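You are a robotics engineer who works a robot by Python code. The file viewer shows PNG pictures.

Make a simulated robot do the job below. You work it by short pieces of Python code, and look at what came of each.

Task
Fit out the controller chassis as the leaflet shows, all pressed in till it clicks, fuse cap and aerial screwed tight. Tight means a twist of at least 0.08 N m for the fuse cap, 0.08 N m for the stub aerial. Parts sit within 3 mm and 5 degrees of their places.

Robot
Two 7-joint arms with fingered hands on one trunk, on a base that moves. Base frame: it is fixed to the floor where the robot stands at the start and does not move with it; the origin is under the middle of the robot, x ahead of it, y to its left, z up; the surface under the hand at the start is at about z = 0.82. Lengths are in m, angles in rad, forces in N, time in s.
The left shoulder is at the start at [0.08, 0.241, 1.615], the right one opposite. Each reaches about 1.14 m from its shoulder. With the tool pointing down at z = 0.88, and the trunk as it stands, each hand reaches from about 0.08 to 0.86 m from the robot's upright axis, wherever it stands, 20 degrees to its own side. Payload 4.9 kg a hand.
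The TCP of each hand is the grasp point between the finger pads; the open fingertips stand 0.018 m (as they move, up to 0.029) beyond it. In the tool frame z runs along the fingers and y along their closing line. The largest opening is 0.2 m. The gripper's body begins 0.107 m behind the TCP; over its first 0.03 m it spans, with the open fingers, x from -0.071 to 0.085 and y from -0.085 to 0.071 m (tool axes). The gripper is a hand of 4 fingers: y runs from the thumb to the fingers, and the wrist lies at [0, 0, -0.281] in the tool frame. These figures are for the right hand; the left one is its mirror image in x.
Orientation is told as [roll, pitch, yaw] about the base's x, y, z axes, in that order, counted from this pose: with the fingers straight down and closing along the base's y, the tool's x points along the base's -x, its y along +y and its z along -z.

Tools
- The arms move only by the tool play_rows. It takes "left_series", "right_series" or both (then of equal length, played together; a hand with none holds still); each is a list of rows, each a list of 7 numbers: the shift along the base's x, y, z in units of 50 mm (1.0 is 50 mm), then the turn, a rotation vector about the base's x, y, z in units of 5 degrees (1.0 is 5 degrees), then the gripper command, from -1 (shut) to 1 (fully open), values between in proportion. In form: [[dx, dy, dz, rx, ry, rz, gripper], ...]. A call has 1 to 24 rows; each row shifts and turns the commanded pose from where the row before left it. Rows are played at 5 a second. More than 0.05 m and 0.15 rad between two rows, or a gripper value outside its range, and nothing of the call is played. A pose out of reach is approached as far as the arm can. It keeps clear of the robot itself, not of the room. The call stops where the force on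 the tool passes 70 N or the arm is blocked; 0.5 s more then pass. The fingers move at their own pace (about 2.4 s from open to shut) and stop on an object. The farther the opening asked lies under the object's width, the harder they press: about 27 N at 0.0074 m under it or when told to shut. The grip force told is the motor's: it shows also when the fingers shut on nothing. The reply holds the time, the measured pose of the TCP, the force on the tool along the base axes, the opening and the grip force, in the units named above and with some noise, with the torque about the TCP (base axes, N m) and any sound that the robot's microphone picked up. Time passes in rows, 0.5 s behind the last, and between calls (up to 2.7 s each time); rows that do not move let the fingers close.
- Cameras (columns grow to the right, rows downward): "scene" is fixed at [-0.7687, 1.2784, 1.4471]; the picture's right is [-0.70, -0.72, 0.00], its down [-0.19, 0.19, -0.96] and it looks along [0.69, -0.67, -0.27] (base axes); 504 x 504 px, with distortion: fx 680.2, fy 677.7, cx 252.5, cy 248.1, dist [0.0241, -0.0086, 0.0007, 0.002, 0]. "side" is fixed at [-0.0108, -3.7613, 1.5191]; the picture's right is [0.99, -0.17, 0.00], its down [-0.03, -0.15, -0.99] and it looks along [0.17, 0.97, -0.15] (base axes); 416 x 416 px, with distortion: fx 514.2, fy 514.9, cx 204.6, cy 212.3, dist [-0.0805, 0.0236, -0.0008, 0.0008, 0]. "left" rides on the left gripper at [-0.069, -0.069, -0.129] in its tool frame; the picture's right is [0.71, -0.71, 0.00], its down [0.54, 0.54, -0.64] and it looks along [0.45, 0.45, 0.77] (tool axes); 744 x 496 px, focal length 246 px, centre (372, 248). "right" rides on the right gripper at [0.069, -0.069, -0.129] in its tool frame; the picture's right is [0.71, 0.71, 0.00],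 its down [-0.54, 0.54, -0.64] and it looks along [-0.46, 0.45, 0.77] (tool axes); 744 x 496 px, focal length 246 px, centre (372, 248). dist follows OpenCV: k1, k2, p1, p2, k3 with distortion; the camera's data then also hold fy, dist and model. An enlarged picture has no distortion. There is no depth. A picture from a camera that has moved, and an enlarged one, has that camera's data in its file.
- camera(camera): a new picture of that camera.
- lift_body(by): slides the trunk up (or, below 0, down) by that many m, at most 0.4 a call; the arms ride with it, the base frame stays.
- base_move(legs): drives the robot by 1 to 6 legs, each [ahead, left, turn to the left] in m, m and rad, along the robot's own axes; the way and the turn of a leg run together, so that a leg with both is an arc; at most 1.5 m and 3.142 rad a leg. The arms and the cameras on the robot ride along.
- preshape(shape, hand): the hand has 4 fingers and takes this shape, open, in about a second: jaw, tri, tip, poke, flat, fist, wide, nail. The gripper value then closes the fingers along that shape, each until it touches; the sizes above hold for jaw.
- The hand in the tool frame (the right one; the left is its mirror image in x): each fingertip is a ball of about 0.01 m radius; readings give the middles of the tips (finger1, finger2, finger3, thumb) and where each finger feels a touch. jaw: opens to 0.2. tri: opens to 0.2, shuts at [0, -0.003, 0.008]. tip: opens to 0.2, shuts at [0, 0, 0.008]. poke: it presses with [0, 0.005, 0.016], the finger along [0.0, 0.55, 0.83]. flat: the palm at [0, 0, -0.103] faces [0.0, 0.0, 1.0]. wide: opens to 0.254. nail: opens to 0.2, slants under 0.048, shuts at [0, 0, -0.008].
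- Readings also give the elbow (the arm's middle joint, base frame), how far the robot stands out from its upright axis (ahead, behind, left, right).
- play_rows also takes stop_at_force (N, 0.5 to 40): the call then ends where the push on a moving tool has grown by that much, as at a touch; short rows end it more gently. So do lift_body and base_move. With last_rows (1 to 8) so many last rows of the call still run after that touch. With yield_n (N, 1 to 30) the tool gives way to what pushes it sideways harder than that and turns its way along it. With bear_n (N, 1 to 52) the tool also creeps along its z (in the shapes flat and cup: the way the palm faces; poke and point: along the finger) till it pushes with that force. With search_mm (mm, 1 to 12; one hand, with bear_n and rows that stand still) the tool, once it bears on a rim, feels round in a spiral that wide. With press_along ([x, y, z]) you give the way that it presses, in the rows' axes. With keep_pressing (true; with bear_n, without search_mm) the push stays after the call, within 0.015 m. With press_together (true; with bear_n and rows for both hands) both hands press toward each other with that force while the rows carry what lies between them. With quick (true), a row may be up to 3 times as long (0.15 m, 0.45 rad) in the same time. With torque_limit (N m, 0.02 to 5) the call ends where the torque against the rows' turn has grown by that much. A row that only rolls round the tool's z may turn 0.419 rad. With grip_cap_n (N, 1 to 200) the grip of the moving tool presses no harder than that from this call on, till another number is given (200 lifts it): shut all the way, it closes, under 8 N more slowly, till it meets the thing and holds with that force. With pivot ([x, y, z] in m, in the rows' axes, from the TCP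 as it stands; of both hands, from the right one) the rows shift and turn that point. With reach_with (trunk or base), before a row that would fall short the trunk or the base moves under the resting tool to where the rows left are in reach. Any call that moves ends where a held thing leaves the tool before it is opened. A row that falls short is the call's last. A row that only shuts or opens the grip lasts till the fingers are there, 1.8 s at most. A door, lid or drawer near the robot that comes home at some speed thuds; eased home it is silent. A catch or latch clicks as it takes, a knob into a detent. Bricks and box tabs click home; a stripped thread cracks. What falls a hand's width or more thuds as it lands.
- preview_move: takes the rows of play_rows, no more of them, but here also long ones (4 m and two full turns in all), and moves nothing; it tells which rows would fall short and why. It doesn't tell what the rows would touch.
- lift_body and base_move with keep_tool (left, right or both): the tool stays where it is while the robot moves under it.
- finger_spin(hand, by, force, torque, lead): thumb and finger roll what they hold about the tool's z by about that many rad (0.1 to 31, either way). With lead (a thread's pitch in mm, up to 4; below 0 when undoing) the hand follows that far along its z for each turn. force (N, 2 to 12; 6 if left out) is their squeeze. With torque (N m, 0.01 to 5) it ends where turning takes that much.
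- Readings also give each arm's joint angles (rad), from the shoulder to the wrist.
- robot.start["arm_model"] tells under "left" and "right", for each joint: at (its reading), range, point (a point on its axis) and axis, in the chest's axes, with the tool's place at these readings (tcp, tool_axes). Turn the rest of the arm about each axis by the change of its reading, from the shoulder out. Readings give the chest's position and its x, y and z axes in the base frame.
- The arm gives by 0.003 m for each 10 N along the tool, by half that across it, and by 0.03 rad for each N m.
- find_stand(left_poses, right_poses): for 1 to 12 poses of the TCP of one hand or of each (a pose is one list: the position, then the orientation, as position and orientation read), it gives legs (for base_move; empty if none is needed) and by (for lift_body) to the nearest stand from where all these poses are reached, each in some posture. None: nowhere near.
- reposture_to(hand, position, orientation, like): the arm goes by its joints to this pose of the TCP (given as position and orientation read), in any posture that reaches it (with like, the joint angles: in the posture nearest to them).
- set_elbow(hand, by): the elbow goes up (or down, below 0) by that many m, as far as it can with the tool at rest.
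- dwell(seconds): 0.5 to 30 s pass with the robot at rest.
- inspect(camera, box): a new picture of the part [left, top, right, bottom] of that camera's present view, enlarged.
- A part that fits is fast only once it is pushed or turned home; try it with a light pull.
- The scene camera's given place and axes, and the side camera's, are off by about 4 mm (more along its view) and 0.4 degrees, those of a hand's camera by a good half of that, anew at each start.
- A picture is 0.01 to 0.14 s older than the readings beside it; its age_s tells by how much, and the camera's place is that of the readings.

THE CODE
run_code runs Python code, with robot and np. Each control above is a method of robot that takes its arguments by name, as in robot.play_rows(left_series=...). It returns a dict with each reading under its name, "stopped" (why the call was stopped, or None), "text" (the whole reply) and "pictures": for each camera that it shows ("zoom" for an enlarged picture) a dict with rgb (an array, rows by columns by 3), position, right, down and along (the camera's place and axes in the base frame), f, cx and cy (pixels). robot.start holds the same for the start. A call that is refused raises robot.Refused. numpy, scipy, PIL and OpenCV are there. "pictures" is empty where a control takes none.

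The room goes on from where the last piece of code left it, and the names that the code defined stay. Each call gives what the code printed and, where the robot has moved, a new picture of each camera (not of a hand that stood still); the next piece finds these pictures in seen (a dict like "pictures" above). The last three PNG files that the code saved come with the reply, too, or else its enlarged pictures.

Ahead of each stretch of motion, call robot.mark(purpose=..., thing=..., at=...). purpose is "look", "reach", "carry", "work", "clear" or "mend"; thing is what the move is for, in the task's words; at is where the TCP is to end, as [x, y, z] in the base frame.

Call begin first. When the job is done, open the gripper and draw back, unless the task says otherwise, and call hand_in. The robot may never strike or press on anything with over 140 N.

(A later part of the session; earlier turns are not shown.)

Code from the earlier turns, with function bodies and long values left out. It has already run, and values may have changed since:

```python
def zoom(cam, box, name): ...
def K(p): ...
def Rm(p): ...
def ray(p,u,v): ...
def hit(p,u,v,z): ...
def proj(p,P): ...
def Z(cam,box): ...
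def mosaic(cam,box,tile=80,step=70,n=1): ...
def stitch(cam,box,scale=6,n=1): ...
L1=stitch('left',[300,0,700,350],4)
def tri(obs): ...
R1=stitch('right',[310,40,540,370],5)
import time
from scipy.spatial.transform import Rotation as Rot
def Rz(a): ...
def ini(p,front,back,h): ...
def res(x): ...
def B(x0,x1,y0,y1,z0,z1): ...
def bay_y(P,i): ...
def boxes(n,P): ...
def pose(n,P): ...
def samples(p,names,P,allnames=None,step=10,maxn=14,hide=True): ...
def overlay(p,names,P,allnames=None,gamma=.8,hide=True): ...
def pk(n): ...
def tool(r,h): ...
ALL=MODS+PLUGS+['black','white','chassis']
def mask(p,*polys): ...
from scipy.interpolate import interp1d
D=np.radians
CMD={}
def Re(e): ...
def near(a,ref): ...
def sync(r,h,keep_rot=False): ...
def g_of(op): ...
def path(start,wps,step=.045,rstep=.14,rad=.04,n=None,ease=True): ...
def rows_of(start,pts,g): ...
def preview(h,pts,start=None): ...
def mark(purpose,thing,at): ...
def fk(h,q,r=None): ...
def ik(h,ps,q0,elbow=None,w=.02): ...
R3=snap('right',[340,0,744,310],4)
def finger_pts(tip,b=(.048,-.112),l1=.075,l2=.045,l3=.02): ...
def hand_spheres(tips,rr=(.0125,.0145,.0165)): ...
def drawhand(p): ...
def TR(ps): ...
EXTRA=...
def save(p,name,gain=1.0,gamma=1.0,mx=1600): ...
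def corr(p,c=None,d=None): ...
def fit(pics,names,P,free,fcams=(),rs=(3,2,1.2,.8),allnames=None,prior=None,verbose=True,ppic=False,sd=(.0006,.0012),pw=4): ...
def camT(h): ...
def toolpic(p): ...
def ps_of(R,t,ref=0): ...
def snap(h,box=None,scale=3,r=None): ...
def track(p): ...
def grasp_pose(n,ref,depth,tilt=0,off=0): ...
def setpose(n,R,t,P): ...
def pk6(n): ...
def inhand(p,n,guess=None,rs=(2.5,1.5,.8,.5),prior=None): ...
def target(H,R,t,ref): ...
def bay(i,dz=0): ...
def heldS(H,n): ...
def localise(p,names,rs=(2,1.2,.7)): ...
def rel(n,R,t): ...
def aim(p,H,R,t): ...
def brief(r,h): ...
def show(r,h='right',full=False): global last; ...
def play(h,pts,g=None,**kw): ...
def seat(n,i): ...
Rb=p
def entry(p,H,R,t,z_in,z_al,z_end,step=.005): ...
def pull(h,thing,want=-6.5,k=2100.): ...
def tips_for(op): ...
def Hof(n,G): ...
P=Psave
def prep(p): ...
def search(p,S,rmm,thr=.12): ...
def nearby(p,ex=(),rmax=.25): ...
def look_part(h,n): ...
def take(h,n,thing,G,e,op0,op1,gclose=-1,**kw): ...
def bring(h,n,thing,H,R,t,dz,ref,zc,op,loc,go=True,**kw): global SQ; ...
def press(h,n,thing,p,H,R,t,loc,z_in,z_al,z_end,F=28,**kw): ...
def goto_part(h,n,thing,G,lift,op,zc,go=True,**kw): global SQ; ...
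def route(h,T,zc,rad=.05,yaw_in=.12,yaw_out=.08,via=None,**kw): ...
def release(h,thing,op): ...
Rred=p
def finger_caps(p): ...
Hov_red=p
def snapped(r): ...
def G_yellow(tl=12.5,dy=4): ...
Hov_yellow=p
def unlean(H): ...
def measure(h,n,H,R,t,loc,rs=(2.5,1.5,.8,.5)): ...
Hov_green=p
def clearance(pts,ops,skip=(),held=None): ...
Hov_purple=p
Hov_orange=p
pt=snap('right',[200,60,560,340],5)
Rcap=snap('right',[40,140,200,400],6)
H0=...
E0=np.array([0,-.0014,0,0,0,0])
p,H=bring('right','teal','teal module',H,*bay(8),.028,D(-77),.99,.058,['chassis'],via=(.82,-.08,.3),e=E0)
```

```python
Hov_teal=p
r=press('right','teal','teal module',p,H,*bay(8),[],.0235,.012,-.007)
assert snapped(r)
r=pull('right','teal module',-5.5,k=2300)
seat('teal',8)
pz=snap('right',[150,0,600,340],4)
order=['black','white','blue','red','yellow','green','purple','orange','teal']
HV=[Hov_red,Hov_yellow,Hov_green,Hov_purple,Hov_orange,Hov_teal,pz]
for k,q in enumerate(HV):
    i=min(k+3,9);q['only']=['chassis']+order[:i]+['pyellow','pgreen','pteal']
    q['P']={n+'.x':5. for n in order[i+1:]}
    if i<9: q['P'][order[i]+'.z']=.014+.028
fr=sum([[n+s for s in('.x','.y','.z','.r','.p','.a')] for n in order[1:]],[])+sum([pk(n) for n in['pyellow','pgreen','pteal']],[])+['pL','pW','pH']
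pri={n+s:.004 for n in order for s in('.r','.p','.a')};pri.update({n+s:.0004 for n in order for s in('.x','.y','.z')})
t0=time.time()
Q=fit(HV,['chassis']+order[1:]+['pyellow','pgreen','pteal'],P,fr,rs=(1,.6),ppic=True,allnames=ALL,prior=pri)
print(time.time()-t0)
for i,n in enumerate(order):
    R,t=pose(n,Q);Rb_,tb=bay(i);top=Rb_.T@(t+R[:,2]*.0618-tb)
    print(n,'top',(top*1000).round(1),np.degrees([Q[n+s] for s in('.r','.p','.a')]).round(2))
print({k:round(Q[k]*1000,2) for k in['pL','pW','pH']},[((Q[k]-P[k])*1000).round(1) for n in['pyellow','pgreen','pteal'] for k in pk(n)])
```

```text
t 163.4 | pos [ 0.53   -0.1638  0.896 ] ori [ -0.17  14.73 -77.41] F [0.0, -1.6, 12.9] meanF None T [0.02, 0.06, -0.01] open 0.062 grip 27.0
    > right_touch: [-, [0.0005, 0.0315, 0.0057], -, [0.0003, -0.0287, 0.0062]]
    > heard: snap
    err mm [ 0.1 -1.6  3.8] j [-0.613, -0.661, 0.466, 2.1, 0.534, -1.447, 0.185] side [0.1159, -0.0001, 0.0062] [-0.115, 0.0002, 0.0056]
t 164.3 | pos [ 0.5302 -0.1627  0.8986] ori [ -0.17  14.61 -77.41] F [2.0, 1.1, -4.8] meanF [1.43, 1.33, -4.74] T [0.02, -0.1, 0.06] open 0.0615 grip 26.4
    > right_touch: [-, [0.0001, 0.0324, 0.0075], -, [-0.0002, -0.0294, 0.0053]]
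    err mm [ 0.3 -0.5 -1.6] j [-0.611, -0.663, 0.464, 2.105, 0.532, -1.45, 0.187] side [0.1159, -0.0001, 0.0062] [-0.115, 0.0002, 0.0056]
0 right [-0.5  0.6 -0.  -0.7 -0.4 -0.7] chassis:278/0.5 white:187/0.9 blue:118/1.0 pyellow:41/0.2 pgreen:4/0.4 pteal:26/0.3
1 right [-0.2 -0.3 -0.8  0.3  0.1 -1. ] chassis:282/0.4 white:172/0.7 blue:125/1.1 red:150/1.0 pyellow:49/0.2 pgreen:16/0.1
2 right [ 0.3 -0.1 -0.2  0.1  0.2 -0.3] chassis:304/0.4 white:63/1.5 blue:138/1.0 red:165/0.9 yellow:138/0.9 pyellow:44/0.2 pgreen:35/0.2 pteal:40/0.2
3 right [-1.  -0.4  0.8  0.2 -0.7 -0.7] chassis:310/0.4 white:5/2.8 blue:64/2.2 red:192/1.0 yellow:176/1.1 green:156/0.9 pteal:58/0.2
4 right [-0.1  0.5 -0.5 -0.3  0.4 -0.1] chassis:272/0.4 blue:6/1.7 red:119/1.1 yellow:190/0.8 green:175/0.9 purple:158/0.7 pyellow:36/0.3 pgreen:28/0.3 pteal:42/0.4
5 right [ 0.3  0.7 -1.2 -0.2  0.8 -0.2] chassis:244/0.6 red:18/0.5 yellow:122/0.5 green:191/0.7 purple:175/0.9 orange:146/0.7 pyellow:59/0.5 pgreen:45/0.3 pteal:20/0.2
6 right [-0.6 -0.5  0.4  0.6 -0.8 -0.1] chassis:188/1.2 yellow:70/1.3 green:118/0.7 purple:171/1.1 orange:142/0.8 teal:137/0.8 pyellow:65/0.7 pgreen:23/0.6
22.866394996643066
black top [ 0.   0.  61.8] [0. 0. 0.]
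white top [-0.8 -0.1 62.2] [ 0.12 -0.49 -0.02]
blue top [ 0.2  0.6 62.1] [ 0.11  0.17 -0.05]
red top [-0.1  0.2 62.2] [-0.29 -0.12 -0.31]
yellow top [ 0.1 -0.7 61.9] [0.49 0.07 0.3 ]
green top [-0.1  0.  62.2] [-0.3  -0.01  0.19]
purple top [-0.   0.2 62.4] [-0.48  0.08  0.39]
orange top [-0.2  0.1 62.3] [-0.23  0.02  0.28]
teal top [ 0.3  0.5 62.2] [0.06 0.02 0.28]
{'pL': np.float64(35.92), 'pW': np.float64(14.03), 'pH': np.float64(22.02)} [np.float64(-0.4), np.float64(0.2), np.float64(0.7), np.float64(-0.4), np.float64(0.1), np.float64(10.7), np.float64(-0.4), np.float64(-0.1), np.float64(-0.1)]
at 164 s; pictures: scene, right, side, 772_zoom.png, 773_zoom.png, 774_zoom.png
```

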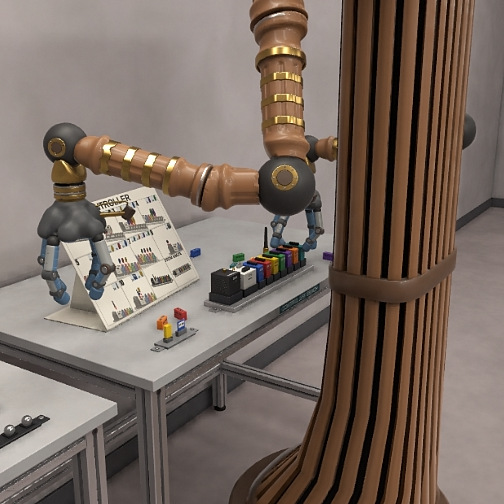

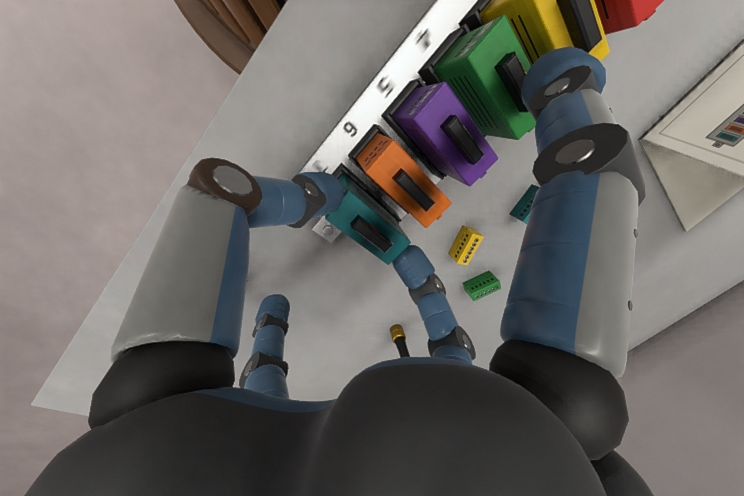

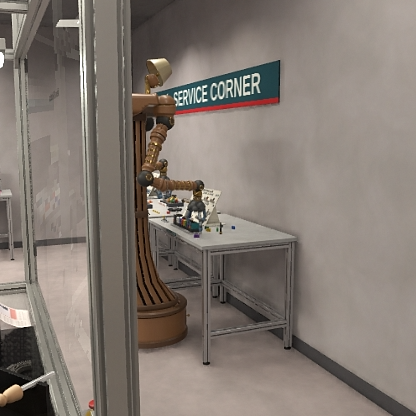

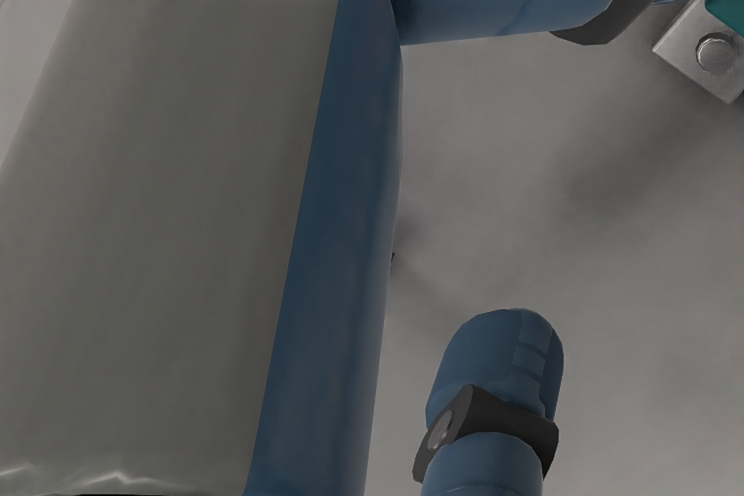

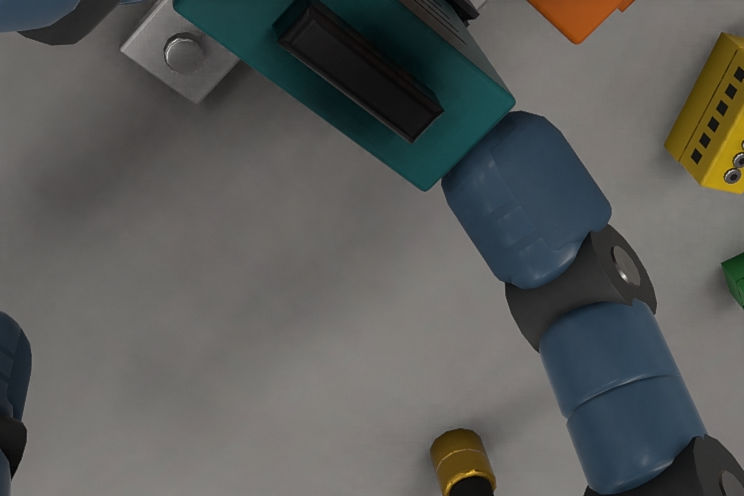

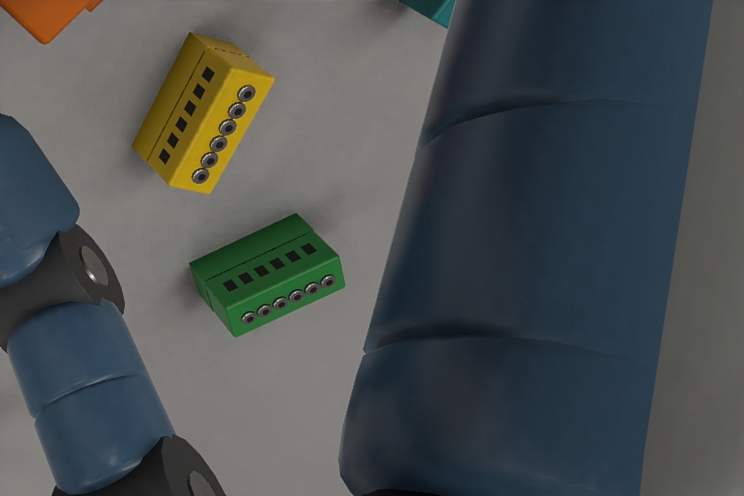

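```python
P=Q
print('aerial tip',tri([(corr(R1),713,1099),(corr(R3),1012,291),(corr(Rb),469*1.395,248*1.395)]))
print('cap top',tri([(corr(L1),152,118),(corr(Rcap),423,332),(corr(Rred),505*2232/1400,599*2232/1400)]))
ta=tri([(corr(R1),713,1099),(corr(R3),1012,291),(corr(Rb),469*1.395,248*1.395)])[0]
EXTRA['aerial']=(np.eye(3),np.array([ta[0],ta[1],P['zt']+.043]),np.array([.0055,.0055,.044]))
EXTRA['aerialbase']=(np.eye(3),np.array([ta[0],ta[1],P['zt']+.008]),np.array([.0075,.0075,.008]))
def plug_grasp(n,ref,h=.015,dy=0,sh=0,tilt=0):
    R,t=pose(n,P);a=np.arctan2(R[1,0],R[0,0]);a=a+np.pi*np.round((ref-a)/np.pi)
    c=t+Rz(a)@np.array([sh,0,h]);ps=np.r_[c,0,tilt,a+dy];Rt,_=TR(ps);ps[:3]=c-Rt@np.array([0,0,.008]);return ps
SQ='both'
for n,yw in [('pyellow',-51),('pblue',-79),('pred',-5),('pgreen',-99),('pteal',-61),('ppurple',11),('porange',-56)]:
    print(n,end=' ');clearance([plug_grasp(n,D(yw))],.026,skip=[n,'table'])
for dy,sh in [(2,0),(2,.004),(3,.005),(0,.004)]:
    print(dy,sh,end=' ');clearance([plug_grasp('pyellow',D(-51),dy=D(dy),sh=sh)],.026,skip=['pyellow','table'])
```

```text
aerial tip (array([ 0.7079, -0.2228,  0.9081]), array([0.0001, 0.0004, 0.0003]))
cap top (array([0.772 , 0.0559, 0.8381]), array([0.0008, 0.003 , 0.0028]))
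pyellow clearance mm: [('table', 3, 0), ('aerial', 5, 0), ('aerialbase', 7, 0), ('chassis', 10, 0), ('yellow', 16, 0)]
pblue clearance mm: [('table', 3, 0), ('cap', 22, 0), ('pgreen', 68, 0), ('leafstand', 77, 0), ('leaflet', 86, 0)]
pred clearance mm: [('leaflet', -12, 0), ('leafstand', -12, 0), ('table', 3, 0), ('porange', 11, 0), ('black', 36, 0)]
pgreen clearance mm: [('aerialbase', -3, 0), ('aerial', -3, 0), ('table', 3, 0), ('pyellow', 14, 0), ('cap', 25, 0)]
pteal clearance mm: [('pgreen', -11, 0), ('table', 3, 0), ('pyellow', 31, 0), ('green', 36, 0), ('purple', 37, 0)]
ppurple clearance mm: [('table', 3, 0), ('aerial', 56, 0), ('aerialbase', 56, 0), ('chassis', 57, 0), ('teal', 57, 0)]
porange clearance mm: [('table', 3, 0), ('pred', 30, 0), ('leaflet', 39, 0), ('leafstand', 48, 0), ('chassis', 51, 0)]
2 0 clearance mm: [('table', 3, 0), ('chassis', 7, 0), ('aerial', 9, 0), ('aerialbase', 11, 0), ('yellow', 11, 0)]
2 0.004 clearance mm: [('table', 3, 0), ('chassis', 8, 0), ('aerial', 8, 0), ('aerialbase', 9, 0), ('yellow', 11, 0)]
3 0.005 clearance mm: [('table', 3, 0), ('chassis', 7, 0), ('yellow', 8, 0), ('aerial', 11, 0), ('aerialbase', 11, 0)]
0 0.004 clearance mm: [('table', 3, 0), ('aerial', 4, 0), ('aerialbase', 5, 0), ('chassis', 12, 0), ('yellow', 16, 0)]
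at 164 s; pictures: none, as the robot has not moved
```

```python
def clearance(pts,ops,skip=(),held=None,k=6):
    pts=np.array(pts)
    if len(pts)>1: pts=interp1d(np.arange(len(pts)),pts,axis=0)(np.arange(0,len(pts)-.99,.25).clip(0,len(pts)-1))
    obs=[(n,R,t+R@c,h) for n in ALL if n not in skip for (R,t) in [pose(n,P)] for c,h in boxes(n,P)]+[(n,)+v for n,v in EXTRA.items() if n not in skip]
    if 'table' not in skip: obs.append(('table',np.eye(3),np.array([.8,0,P['zt']-.5]),np.array([1,1,.5])))
    S=hand_spheres(tips_for(ops))+[(np.array([0,0,-.14]),.07),(np.array([.069,-.069,-.135]),.025)]+(held or [])
    C0=np.array([c for c,r in S]);rr=np.array([r for c,r in S]);best={}
    for i,ps in enumerate(pts):
        R,t=TR(ps);C=C0@R.T+t
        for n,Ro,c,h in obs:
            d=(np.linalg.norm(np.maximum(abs((C-c)@Ro)-h,0),axis=1)-rr).min()
            if d<best.get(n,(9,))[0]: best[n]=(d,i/4)
    print('clearance mm:',[(n,round(d*1000),i) for n,(d,i) in sorted(best.items(),key=lambda x:x[1])[:k]])
G=plug_grasp('pyellow',D(-51),dy=D(1.2))
pre=G+[0,0,.03,0,0,0]
pts=route('right',pre,.945,rad=.03,yaw_in=.03,yaw_out=0);SQ=False
clearance(pts[:3],.08);clearance(pts[2:],.05);clearance([pre,G],.028);preview('right',pts);print(pts)
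```

```text
clearance mm: [('teal', 14, 0.0), ('orange', 23, 0.0), ('chassis', 47, 0.0), ('ppurple', 49, 0.0), ('purple', 55, 0.0), ('yellow', 55, 0.0)]
clearance mm: [('aerial', 8, 3.75), ('yellow', 13, 4.0), ('red', 15, 4.0), ('teal', 17, 4.0), ('orange', 24, 4.0), ('pyellow', 24, 4.0)]
clearance mm: [('table', 3, 1.0), ('pyellow', 4, 1.0), ('aerial', 8, 0.0), ('chassis', 9, 1.0), ('yellow', 13, 1.0), ('red', 15, 1.0)]
7 rows: every row is in reach
right fingertips at the last pose, as now bent (base frame): [[0.564, -0.011, 0.868], [0.668, -0.074, 0.867], [0.714, -0.187, 0.868], [0.613, -0.122, 0.868]]
[[ 0.5299 -0.1622  0.9231 -0.0026  0.2578 -1.3346]
 [ 0.5513 -0.1497  0.9448 -0.0021  0.2078 -1.2325]
 [ 0.5797 -0.1331  0.945  -0.0014  0.1412 -1.116 ]
 [ 0.6081 -0.1165  0.945  -0.0007  0.0747 -0.9996]
 [ 0.6358 -0.1003  0.9341 -0.0001  0.0098 -0.8862]
 [ 0.64   -0.0978  0.8934  0.      0.     -0.8691]
 [ 0.64   -0.0978  0.8747  0.      0.     -0.8691]]
at 164 s; pictures: scene, side
```

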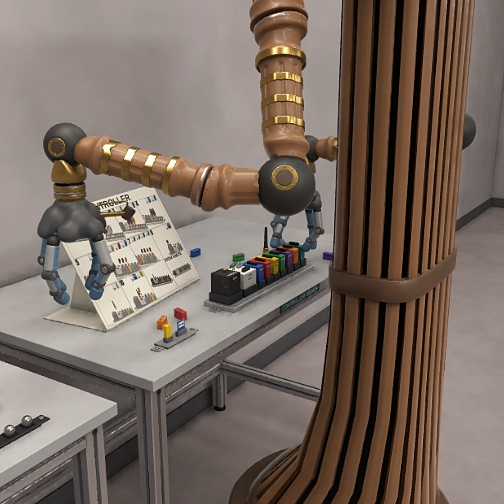

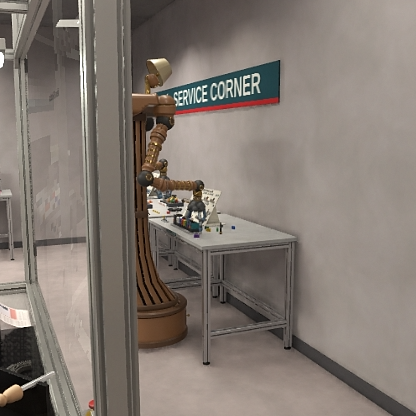

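```python
def goto_part(h,n,thing,G,lift,op,zc,go=True,op0=None,look=True,**kw):
    global SQ
    pre=G+[0,0,lift,0,0,0];pts=route(h,pre,zc,**kw);SQ=False
    clearance(pts,op)
    if op0: clearance(pts[:3],op0,k=3)
    if not go: preview(h,pts);return
    mark('reach',thing,G)
    g=[g_of(op0 if (op0 and i<2) else op) for i in range(len(pts))]
    r=play(h,pts,g=g)
    if look: return look_part(h,n)
r=release('right','teal module',.08)
p,e=goto_part('right','pyellow','yellow terminal plug',G,.068,.028,.95,op0=.08,rad=.025,yaw_in=.03,yaw_out=0,step=.035)
```

```text
t 166.8 | pos [ 0.5283 -0.1638  0.8998] ori [ -0.11  14.61 -77.35] F [0.8, -0.4, 0.7] meanF None T [0.03, -0.04, 0.0] open 0.0817 grip 0.1
    err mm [-1.6 -1.6  0.2] j [-0.611, -0.665, 0.463, 2.108, 0.532, -1.452, 0.188] side [0.1453, -0.0005, -0.0134] [-0.1458, -0.0004, -0.0123]
clearance mm: [('teal', -3, 0.0), ('orange', 14, 0.0), ('aerial', 16, 6.0), ('yellow', 25, 6.0), ('red', 27, 6.0), ('chassis', 40, 0.0)]
clearance mm: [('teal', 11, 0.0), ('orange', 21, 0.0), ('chassis', 42, 0.0)]
t 168.8 | pos [ 0.6377 -0.1009  0.9115] ori [ -0.11  -0.17 -49.62] F [-0.2, -0.2, 0.5] meanF None T [0.04, -0.02, -0.03] open 0.0296 grip 0.0
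    err mm [-2.3 -3.1 -1.2] j [-0.962, -0.375, 0.623, 1.997, 0.215, -1.686, -0.089] side [0.1423, 0.0008, -0.0098] [-0.1438, 0.0006, -0.0112]
0 right [-1.4  0.1  0.   3.  -2.9 -1.7] green:31/2.8 purple:29/1.6 orange:67/1.0 teal:127/0.9 pyellow:49/0.3 pgreen:15/0.5 ppurple:56/0.7 pteal:52/0.4 chassis:62/0.3
tracking error by picture mm [-0.5 -2.7 -1.3] deg [-0.42 -0.08  0.13]
0 right [-1.4  0.1  0.   3.  -2.9 -1.7] pyellow:51/0.1
part moved by [ 0.0824 -0.0477 -0.2275]
at 169 s; pictures: scene, right, side, a.png
```

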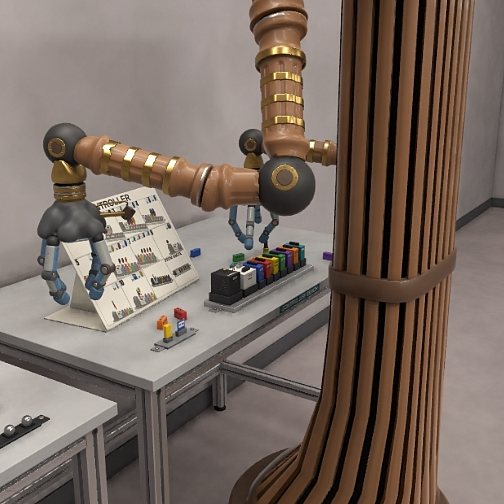

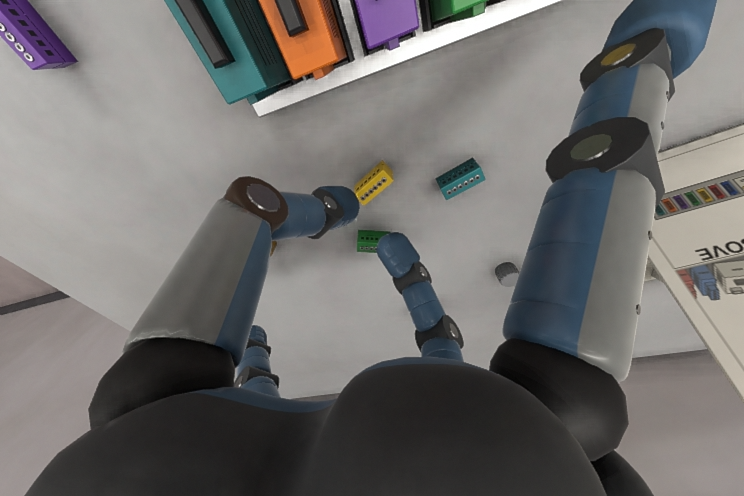

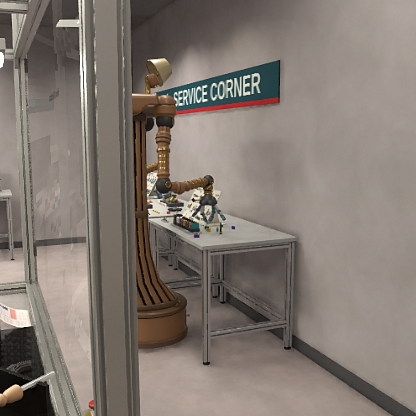

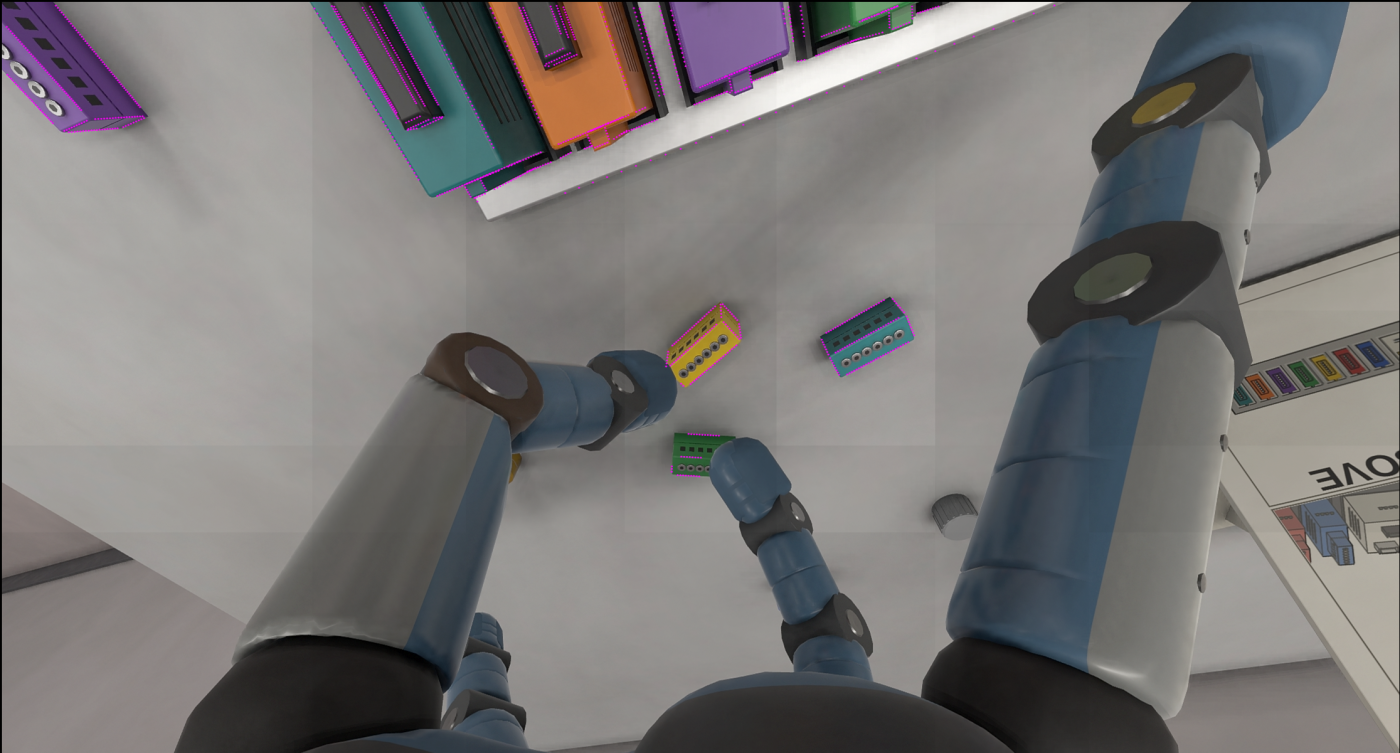

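```python
def take(h,n,thing,G,e,op0,op1,gclose=-1,nrow=3,prior=None,**kw):
    e=e*np.array([1,1,1,.4,.4,1])
    pts=list(path(CMD[h],[G-e],n=nrow))
    for q in pts: q[:2]=pts[-1][:2];q[3:]=pts[-1][3:]
    mark('reach',thing,G)
    r=play(h,pts+[pts[-1]]*2,g=[g_of(o) for o in np.linspace(op0,op1,nrow)]+[g_of(op1),gclose],**kw)
    p=snap(h,[250,90,500,300],6)
    for s in('.z','.r','.p'): P.setdefault(n+s,0.)
    H=inhand(p,n,rs=(1.5,1,.6,.4),prior=prior)
    print('pinch level centre',((H[1]+H[0][:,2]*(H[1][2]-.008)/-H[0][2,2])*1000).round(1),'world tilt deg',np.degrees([P[n+'.r'],P[n+'.p']]).round(2),'z',round(P[n+'.z']*1000,1))
    save(overlay(p,[n],P,ALL)[200:1100,300:1300],'a.png')
    global ptake;ptake=p
    return H
G=plug_grasp('pyellow',CMD['right'][5],h=.0155,dy=D(1.2))
H=take('right','pyellow','yellow terminal plug',G,e,.028,.026,nrow=5)
```

```text
t 171.7 | pos [ 0.639  -0.0966  0.8459] ori [  0.34  -0.11 -50.13] F [0.4, 0.7, 0.4] meanF [-0.06, 0.1, 0.25] T [0.0, 0.01, -0.02] open 0.0107 grip 27.0
    > right_touch: [-, [-0.0004, 0.007, 0.0068], -, [-0.0007, -0.0071, 0.007]]
    err mm [-1.6 -1.4 -0.6] j [-0.974, -0.365, 0.602, 1.834, 0.202, -1.524, -0.08] side [0.1323, -0.0003, -0.0032] [-0.1328, 0.0001, -0.0027]
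0 right [] pyellow:51/0.3
in hand: bottom centre mm [ 1.9 -2.7 16.9] axes x [ 1.    -0.028 -0.003] z [-0.005 -0.049 -0.999]
pinch level centre [ 1.8 -3.1  8. ] world tilt deg [-3.07  0.04] z 7.5
at 172 s; pictures: scene, right, side, a.png
```

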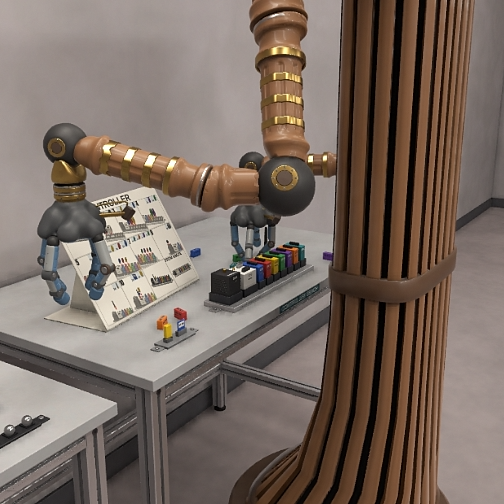

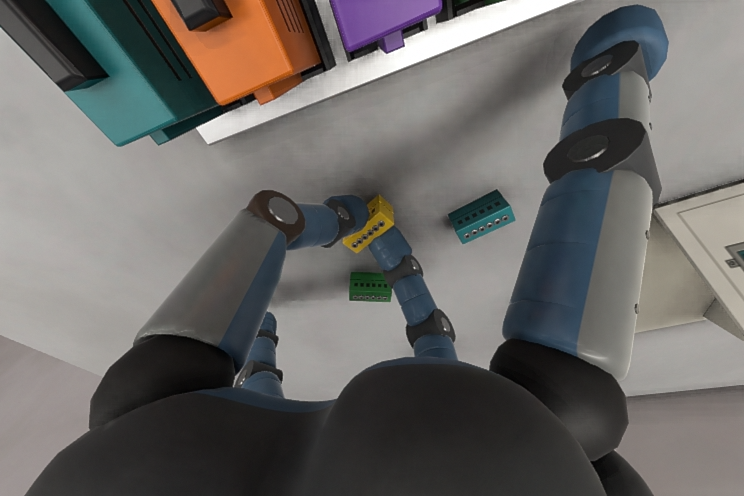

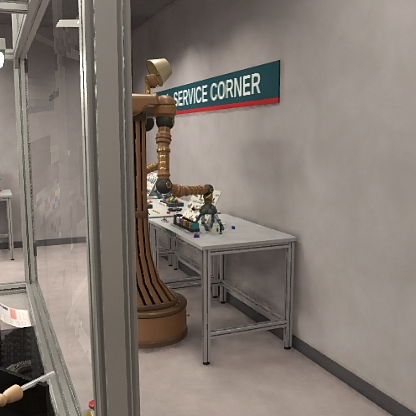

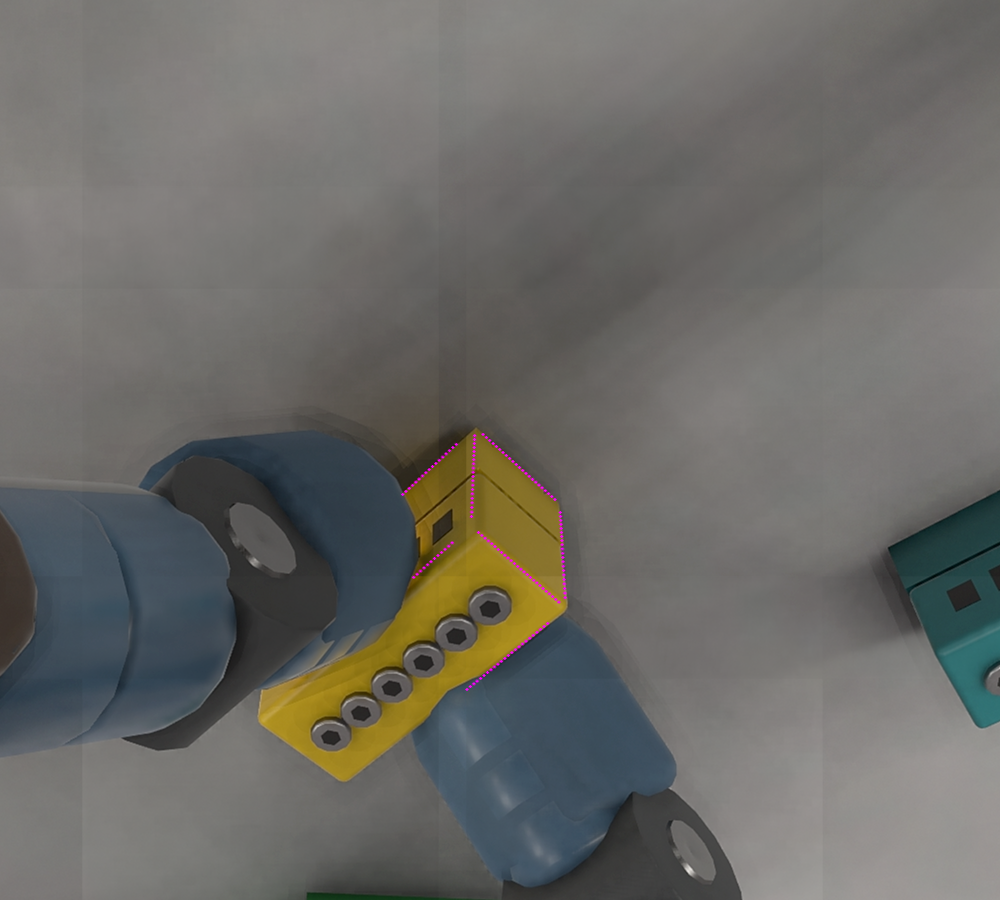

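```python
s5=open('lib5.py').read()
s5=s5.replace("sd=(.0006,.0012),pw=4):","sd=(.0006,.0012),pw=4,extra=None):").replace("            if det: return dd\n","            if det: return dd\n            if extra: out.append(np.array(extra(Q)))\n")
exec(s5);open('lib11.py','w').write(s5)
THUMB=(np.array([(-300,500),(140,483),(180,441),(320,424),(388,466),(422,528),(419,582),(389,629),(342,664),(264,692),(192,754),(-300,900)],float)+[300,200]+.5)/6-.5+[250,90]
def to_pic(p,uv):
    s=p['f']/246.1;return (np.array(uv)-[372,248])*s+[p['cx'],p['cy']]
_fc=finger_caps
def finger_caps(p):
    if p.get('nocap'): return []
    return _fc(p)
def small(p):
    q=dict(p);q['nocap']=True;mask(q,to_pic(p,THUMB));return q
def inhand2(p,n,guess,hz=.0155,rs=(1.5,1,.6,.4),prior=None,sy=.0004,th=True):
    q=small(p) if th else p;Rt,tt=toolpic(p)
    setpose(n,Rt@guess[0],tt+Rt@guess[1],P)
    tips=np.array(p['tips']);ym=(tips[1,1]+tips[3,1])/2
    def ex(Q):
        R,t=pose(n,Q);c=Rt.T@(t+R[:,2]*hz-tt);return [(c[1]-ym)/sy*3]
    P.update(fit([q],[n],P,pk6(n),rs=rs,allnames=ALL,prior=prior,extra=ex))
    R,t=pose(n,P);H=(Rt.T@R,Rt.T@(t-tt))
    print('in hand: bottom centre mm',(H[1]*1000).round(1),'axes x',H[0][:,0].round(3),'z',H[0][:,2].round(3),'tips mid y',round(ym*1000,1))
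    return H,q
H0=(np.array([[1,-.02,0],[-.02,-1,0],[0,0,-1.]]),np.array([0,0,.0235]));H0=(Rot.from_matrix(H0[0]).as_matrix(),H0[1])
H,q=inhand2(ptake,'pyellow',H0);print(np.degrees([P['pyellow.r'],P['pyellow.p']]),P['pyellow.z'])
H_,q=inhand2(ptake,'pyellow',H0,sy=1);print(np.degrees([P['pyellow.r'],P['pyellow.p']]),P['pyellow.z'])
save(overlay(q,['pyellow'],P,ALL)[500:1100,400:1100],'a.png')
```

```text
0 right [] pyellow:73/0.3
in hand: bottom centre mm [ 0.1 -1.  22.3] axes x [ 1.    -0.008 -0.019] z [-0.019  0.011 -1.   ] tips mid y -0.7
[ 0.3581 -0.8576] 0.0022047076137982177
0 right [] pyellow:76/0.4
in hand: bottom centre mm [ 0.2 -1.  22.2] axes x [ 1.   -0.01 -0.02] z [-0.02   0.009 -1.   ] tips mid y -0.7
[ 0.2471 -0.9345] 0.0023329142478282607
at 172 s; pictures: a.png
```

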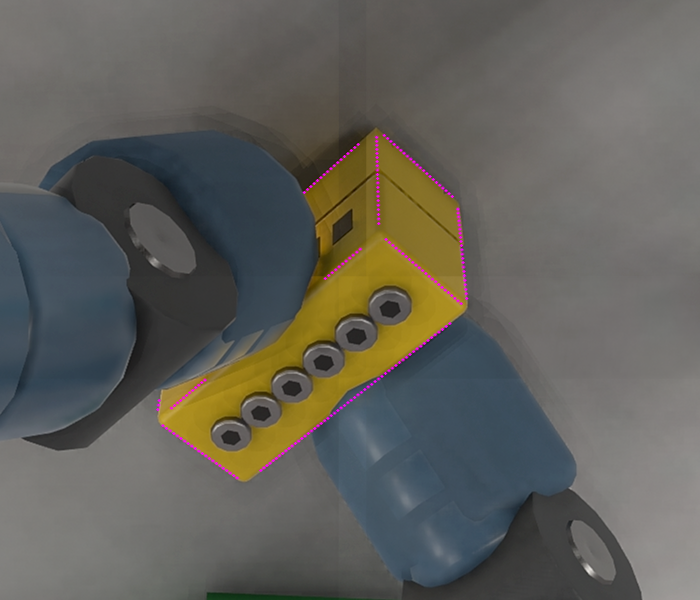

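```python
def top(m):
    R,t=pose(m,P);return R,t+R[:,2]*P['mH']
def seatR(m,H,ref):
    R,t=top(m)
    best=min((R,R@Rz(np.pi)),key=lambda Rr:abs(target(H,Rr,t,ref)[5]-ref));return best,t
def measure2(h,n,H,R,t,loc,hz=.0155,prior=None,**kw):
    p=snap(h,[150,0,600,340],4)
    Rt,tt=toolpic(p);setpose(n,Rt@H[0],tt+Rt@H[1],P)
    localise(p,loc);track(p)
    z=snap(h,[250,90,500,300],6);z['d']=p['d'];z['T']=p['T']
    H,q=inhand2(z,n,H,hz,prior=prior,**kw);rel(n,R,t)
    save(overlay(q,[m for m in loc if m!='chassis']+[n],P,ALL,gamma=.75),'a.png',mx=1400)
    return p,H
def bring2(h,n,thing,H,R,t,dz,ref,zc,op,loc,go=True,e=np.zeros(6),hz=.0155,**kw):
    global SQ
    T=target(H,R,t+R@np.array([0,0,dz]),ref);print('target',T[:3],np.degrees(T[3:]).round(1))
    pts=route(h,T-e,zc,**kw);SQ='both'
    clearance(pts,op,skip=[n,'table'],held=heldS(H,n))
    if not go: preview(h,pts);return
    mark('carry',thing,T);r=play(h,pts)
    return measure2(h,n,H,R,t,loc,hz)
E0=np.array([0,-.0018,-.0005,0,0,0])
Rs,ts=seatR('yellow',H,D(13))
bring2('right','pyellow','yellow terminal plug',H,Rs,ts,.0125,D(13),.955,.011,[],go=False,e=E0,rad=.025,yaw_in=0,yaw_out=.03)
p,H=bring2('right','pyellow','yellow terminal plug',H,Rs,ts,.0125,D(13),.955,.011,['chassis','yellow','green','red','purple'],e=E0,rad=.025,yaw_in=0,yaw_out=.03)
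```

```text
target [ 0.4965 -0.0143  0.9324] [ 1.1 -1.  12.7]
clearance mm: [('yellow', 5, 10.0), ('aerial', 9, 0.0), ('red', 14, 10.0), ('green', 16, 10.0), ('chassis', 21, 0.0), ('aerialbase', 28, 0.0)]
11 rows: every row is in reach
right fingertips at the last pose, as now bent (base frame): [[0.366, -0.044, 0.933], [0.493, -0.001, 0.926], [0.624, 0.015, 0.938], [0.499, -0.027, 0.925]]
target [ 0.4965 -0.0143  0.9324] [ 1.1 -1.  12.7]
clearance mm: [('yellow', 5, 10.0), ('aerial', 9, 0.0), ('red', 14, 10.0), ('green', 16, 10.0), ('chassis', 21, 0.0), ('aerialbase', 28, 0.0)]
t 174.3 | pos [ 0.497  -0.0145  0.9314] ori [ 0.97 -1.15 12.55] F [0.8, -0.4, -0.3] meanF None T [-0.02, 0.01, 0.01] open 0.0107 grip 27.7
    > right_touch: [-, [-0.0001, 0.0076, 0.007], -, [-0.0001, -0.0068, 0.0068]]
    err mm [ 0.5 -2.  -1.5] j [-1.326, -0.553, 0.421, 2.18, 0.209, -1.639, -0.592] side [0.1208, -0.0004, 0.0053] [-0.1158, 0.0003, 0.0068]
0 right [-1.  -0.8 -0.4  0.7  1.8  0.6] chassis:317/0.3 yellow:59/1.1 green:152/1.2 red:87/0.5 purple:173/1.1
tracking error by picture mm [ 1.6 -2.3 -1.1] deg [-0.15 -0.06 -0.01]
0 right [-1.  -0.8 -0.4  0.7  1.8  0.6] pyellow:77/0.6
in hand: bottom centre mm [ 0.3 -0.9 22.1] axes x [ 0.999 -0.016 -0.03 ] z [-0.03   0.003 -1.   ] tips mid y -0.7
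pyellow offset in seat frame mm [-1.2  0.8 12.1] deg [-0.34 -0.57  0.4 ]
at 174 s; pictures: scene, right, side, a.png
```

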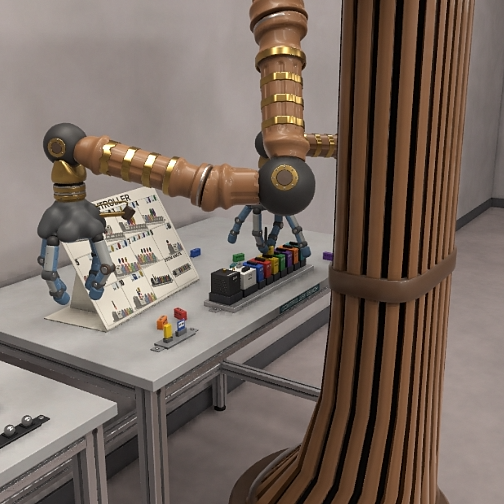

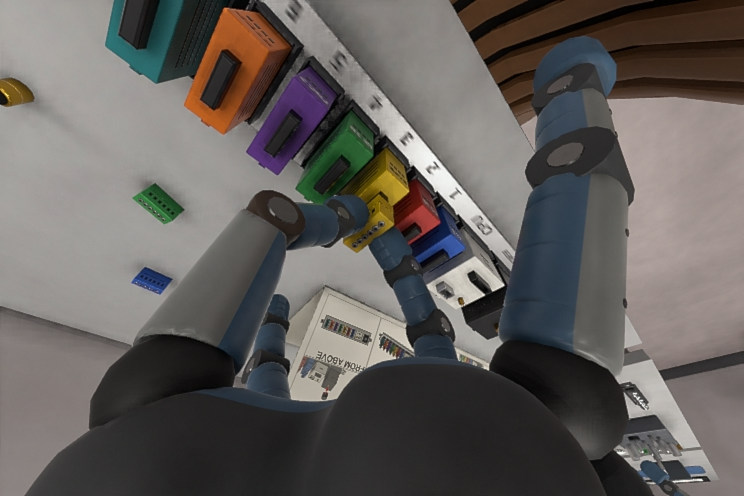

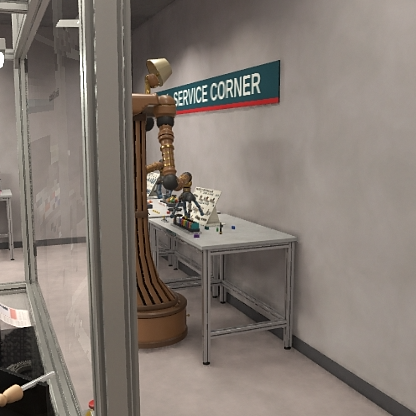

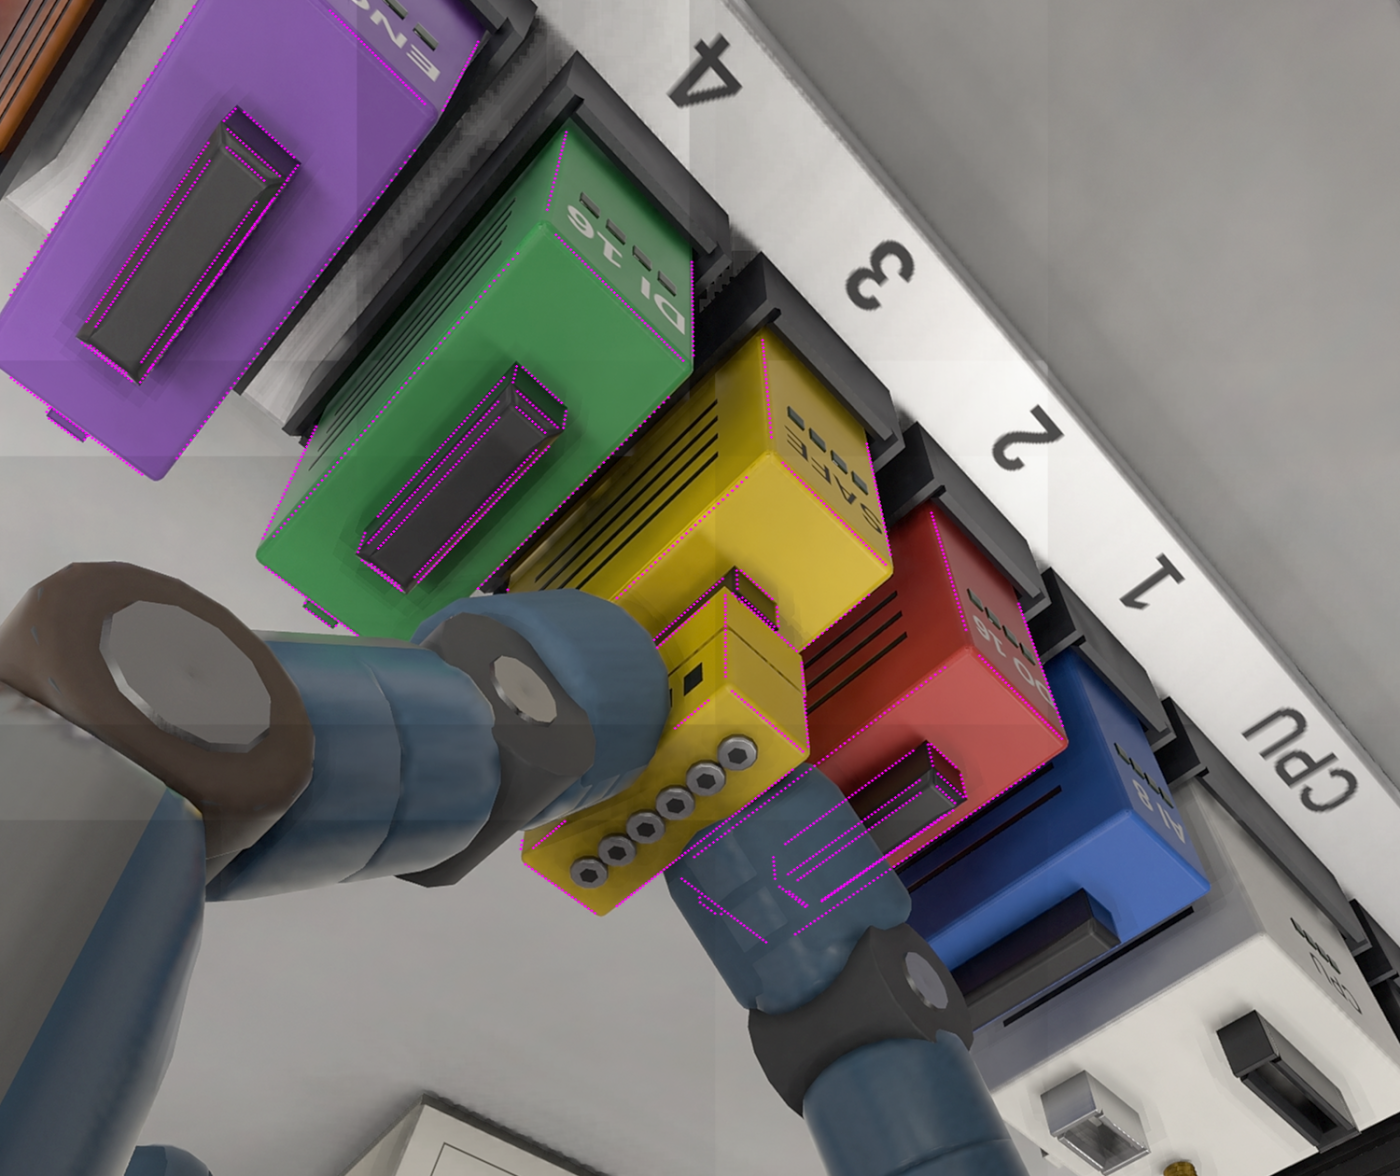

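```python
def press(h,n,thing,p,H,R,t,loc,z_in,z_al,z_end,F=28,step=.005,**kw):
    pts=entry(p,H,R,t,z_in,z_al,z_end,step)
    mark('work',thing,pts[-1][:3]-[0,0,z_end])
    return play(h,pts+[pts[-1]],stop_at_force=F,**kw)
r=press('right','pyellow','yellow terminal plug',p,H,Rs,ts,[],.0098,.007,-.006,F=22,step=.004)
p2,H2=measure2('right','pyellow',H,Rs,ts,['chassis','yellow','green','red','purple'])
```

```text
t 175.9 | pos [ 0.4952 -0.0127  0.9189] ori [ 0.86 -1.78 12.61] F [0.3, -1.8, 11.1] meanF None T [-0.04, 0.0, -0.02] open 0.0108 grip 27.6
    > right_touch: [-, [-0.0002, 0.0071, 0.0073], -, [0.0004, -0.0063, 0.0067]]
    > heard: snap
    err mm [ 0.4 -0.9  4.1] j [-1.325, -0.555, 0.4, 2.154, 0.188, -1.602, -0.581] side [0.1208, -0.0004, 0.0053] [-0.1158, 0.0003, 0.0068]
0 right [-0.5  0.6  0.4 -0.7  1.8  1.1] chassis:314/0.3 yellow:40/1.7 green:122/1.2 red:74/0.7 purple:171/1.0
tracking error by picture mm [ 1.1 -1.9  4.6] deg [ 0.08 -0.23  0.27]
0 right [-0.5  0.6  0.4 -0.7  1.8  1.1] pyellow:79/0.6
in hand: bottom centre mm [ 0.5 -0.9 21.4] axes x [ 0.998 -0.014 -0.054] z [-0.054  0.008 -0.999] tips mid y -0.7
pyellow offset in seat frame mm [ 0.6 -0.6  0.4] deg [ 0.07 -1.2   0.23]
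at 176 s; pictures: scene, right, side, a.png
```

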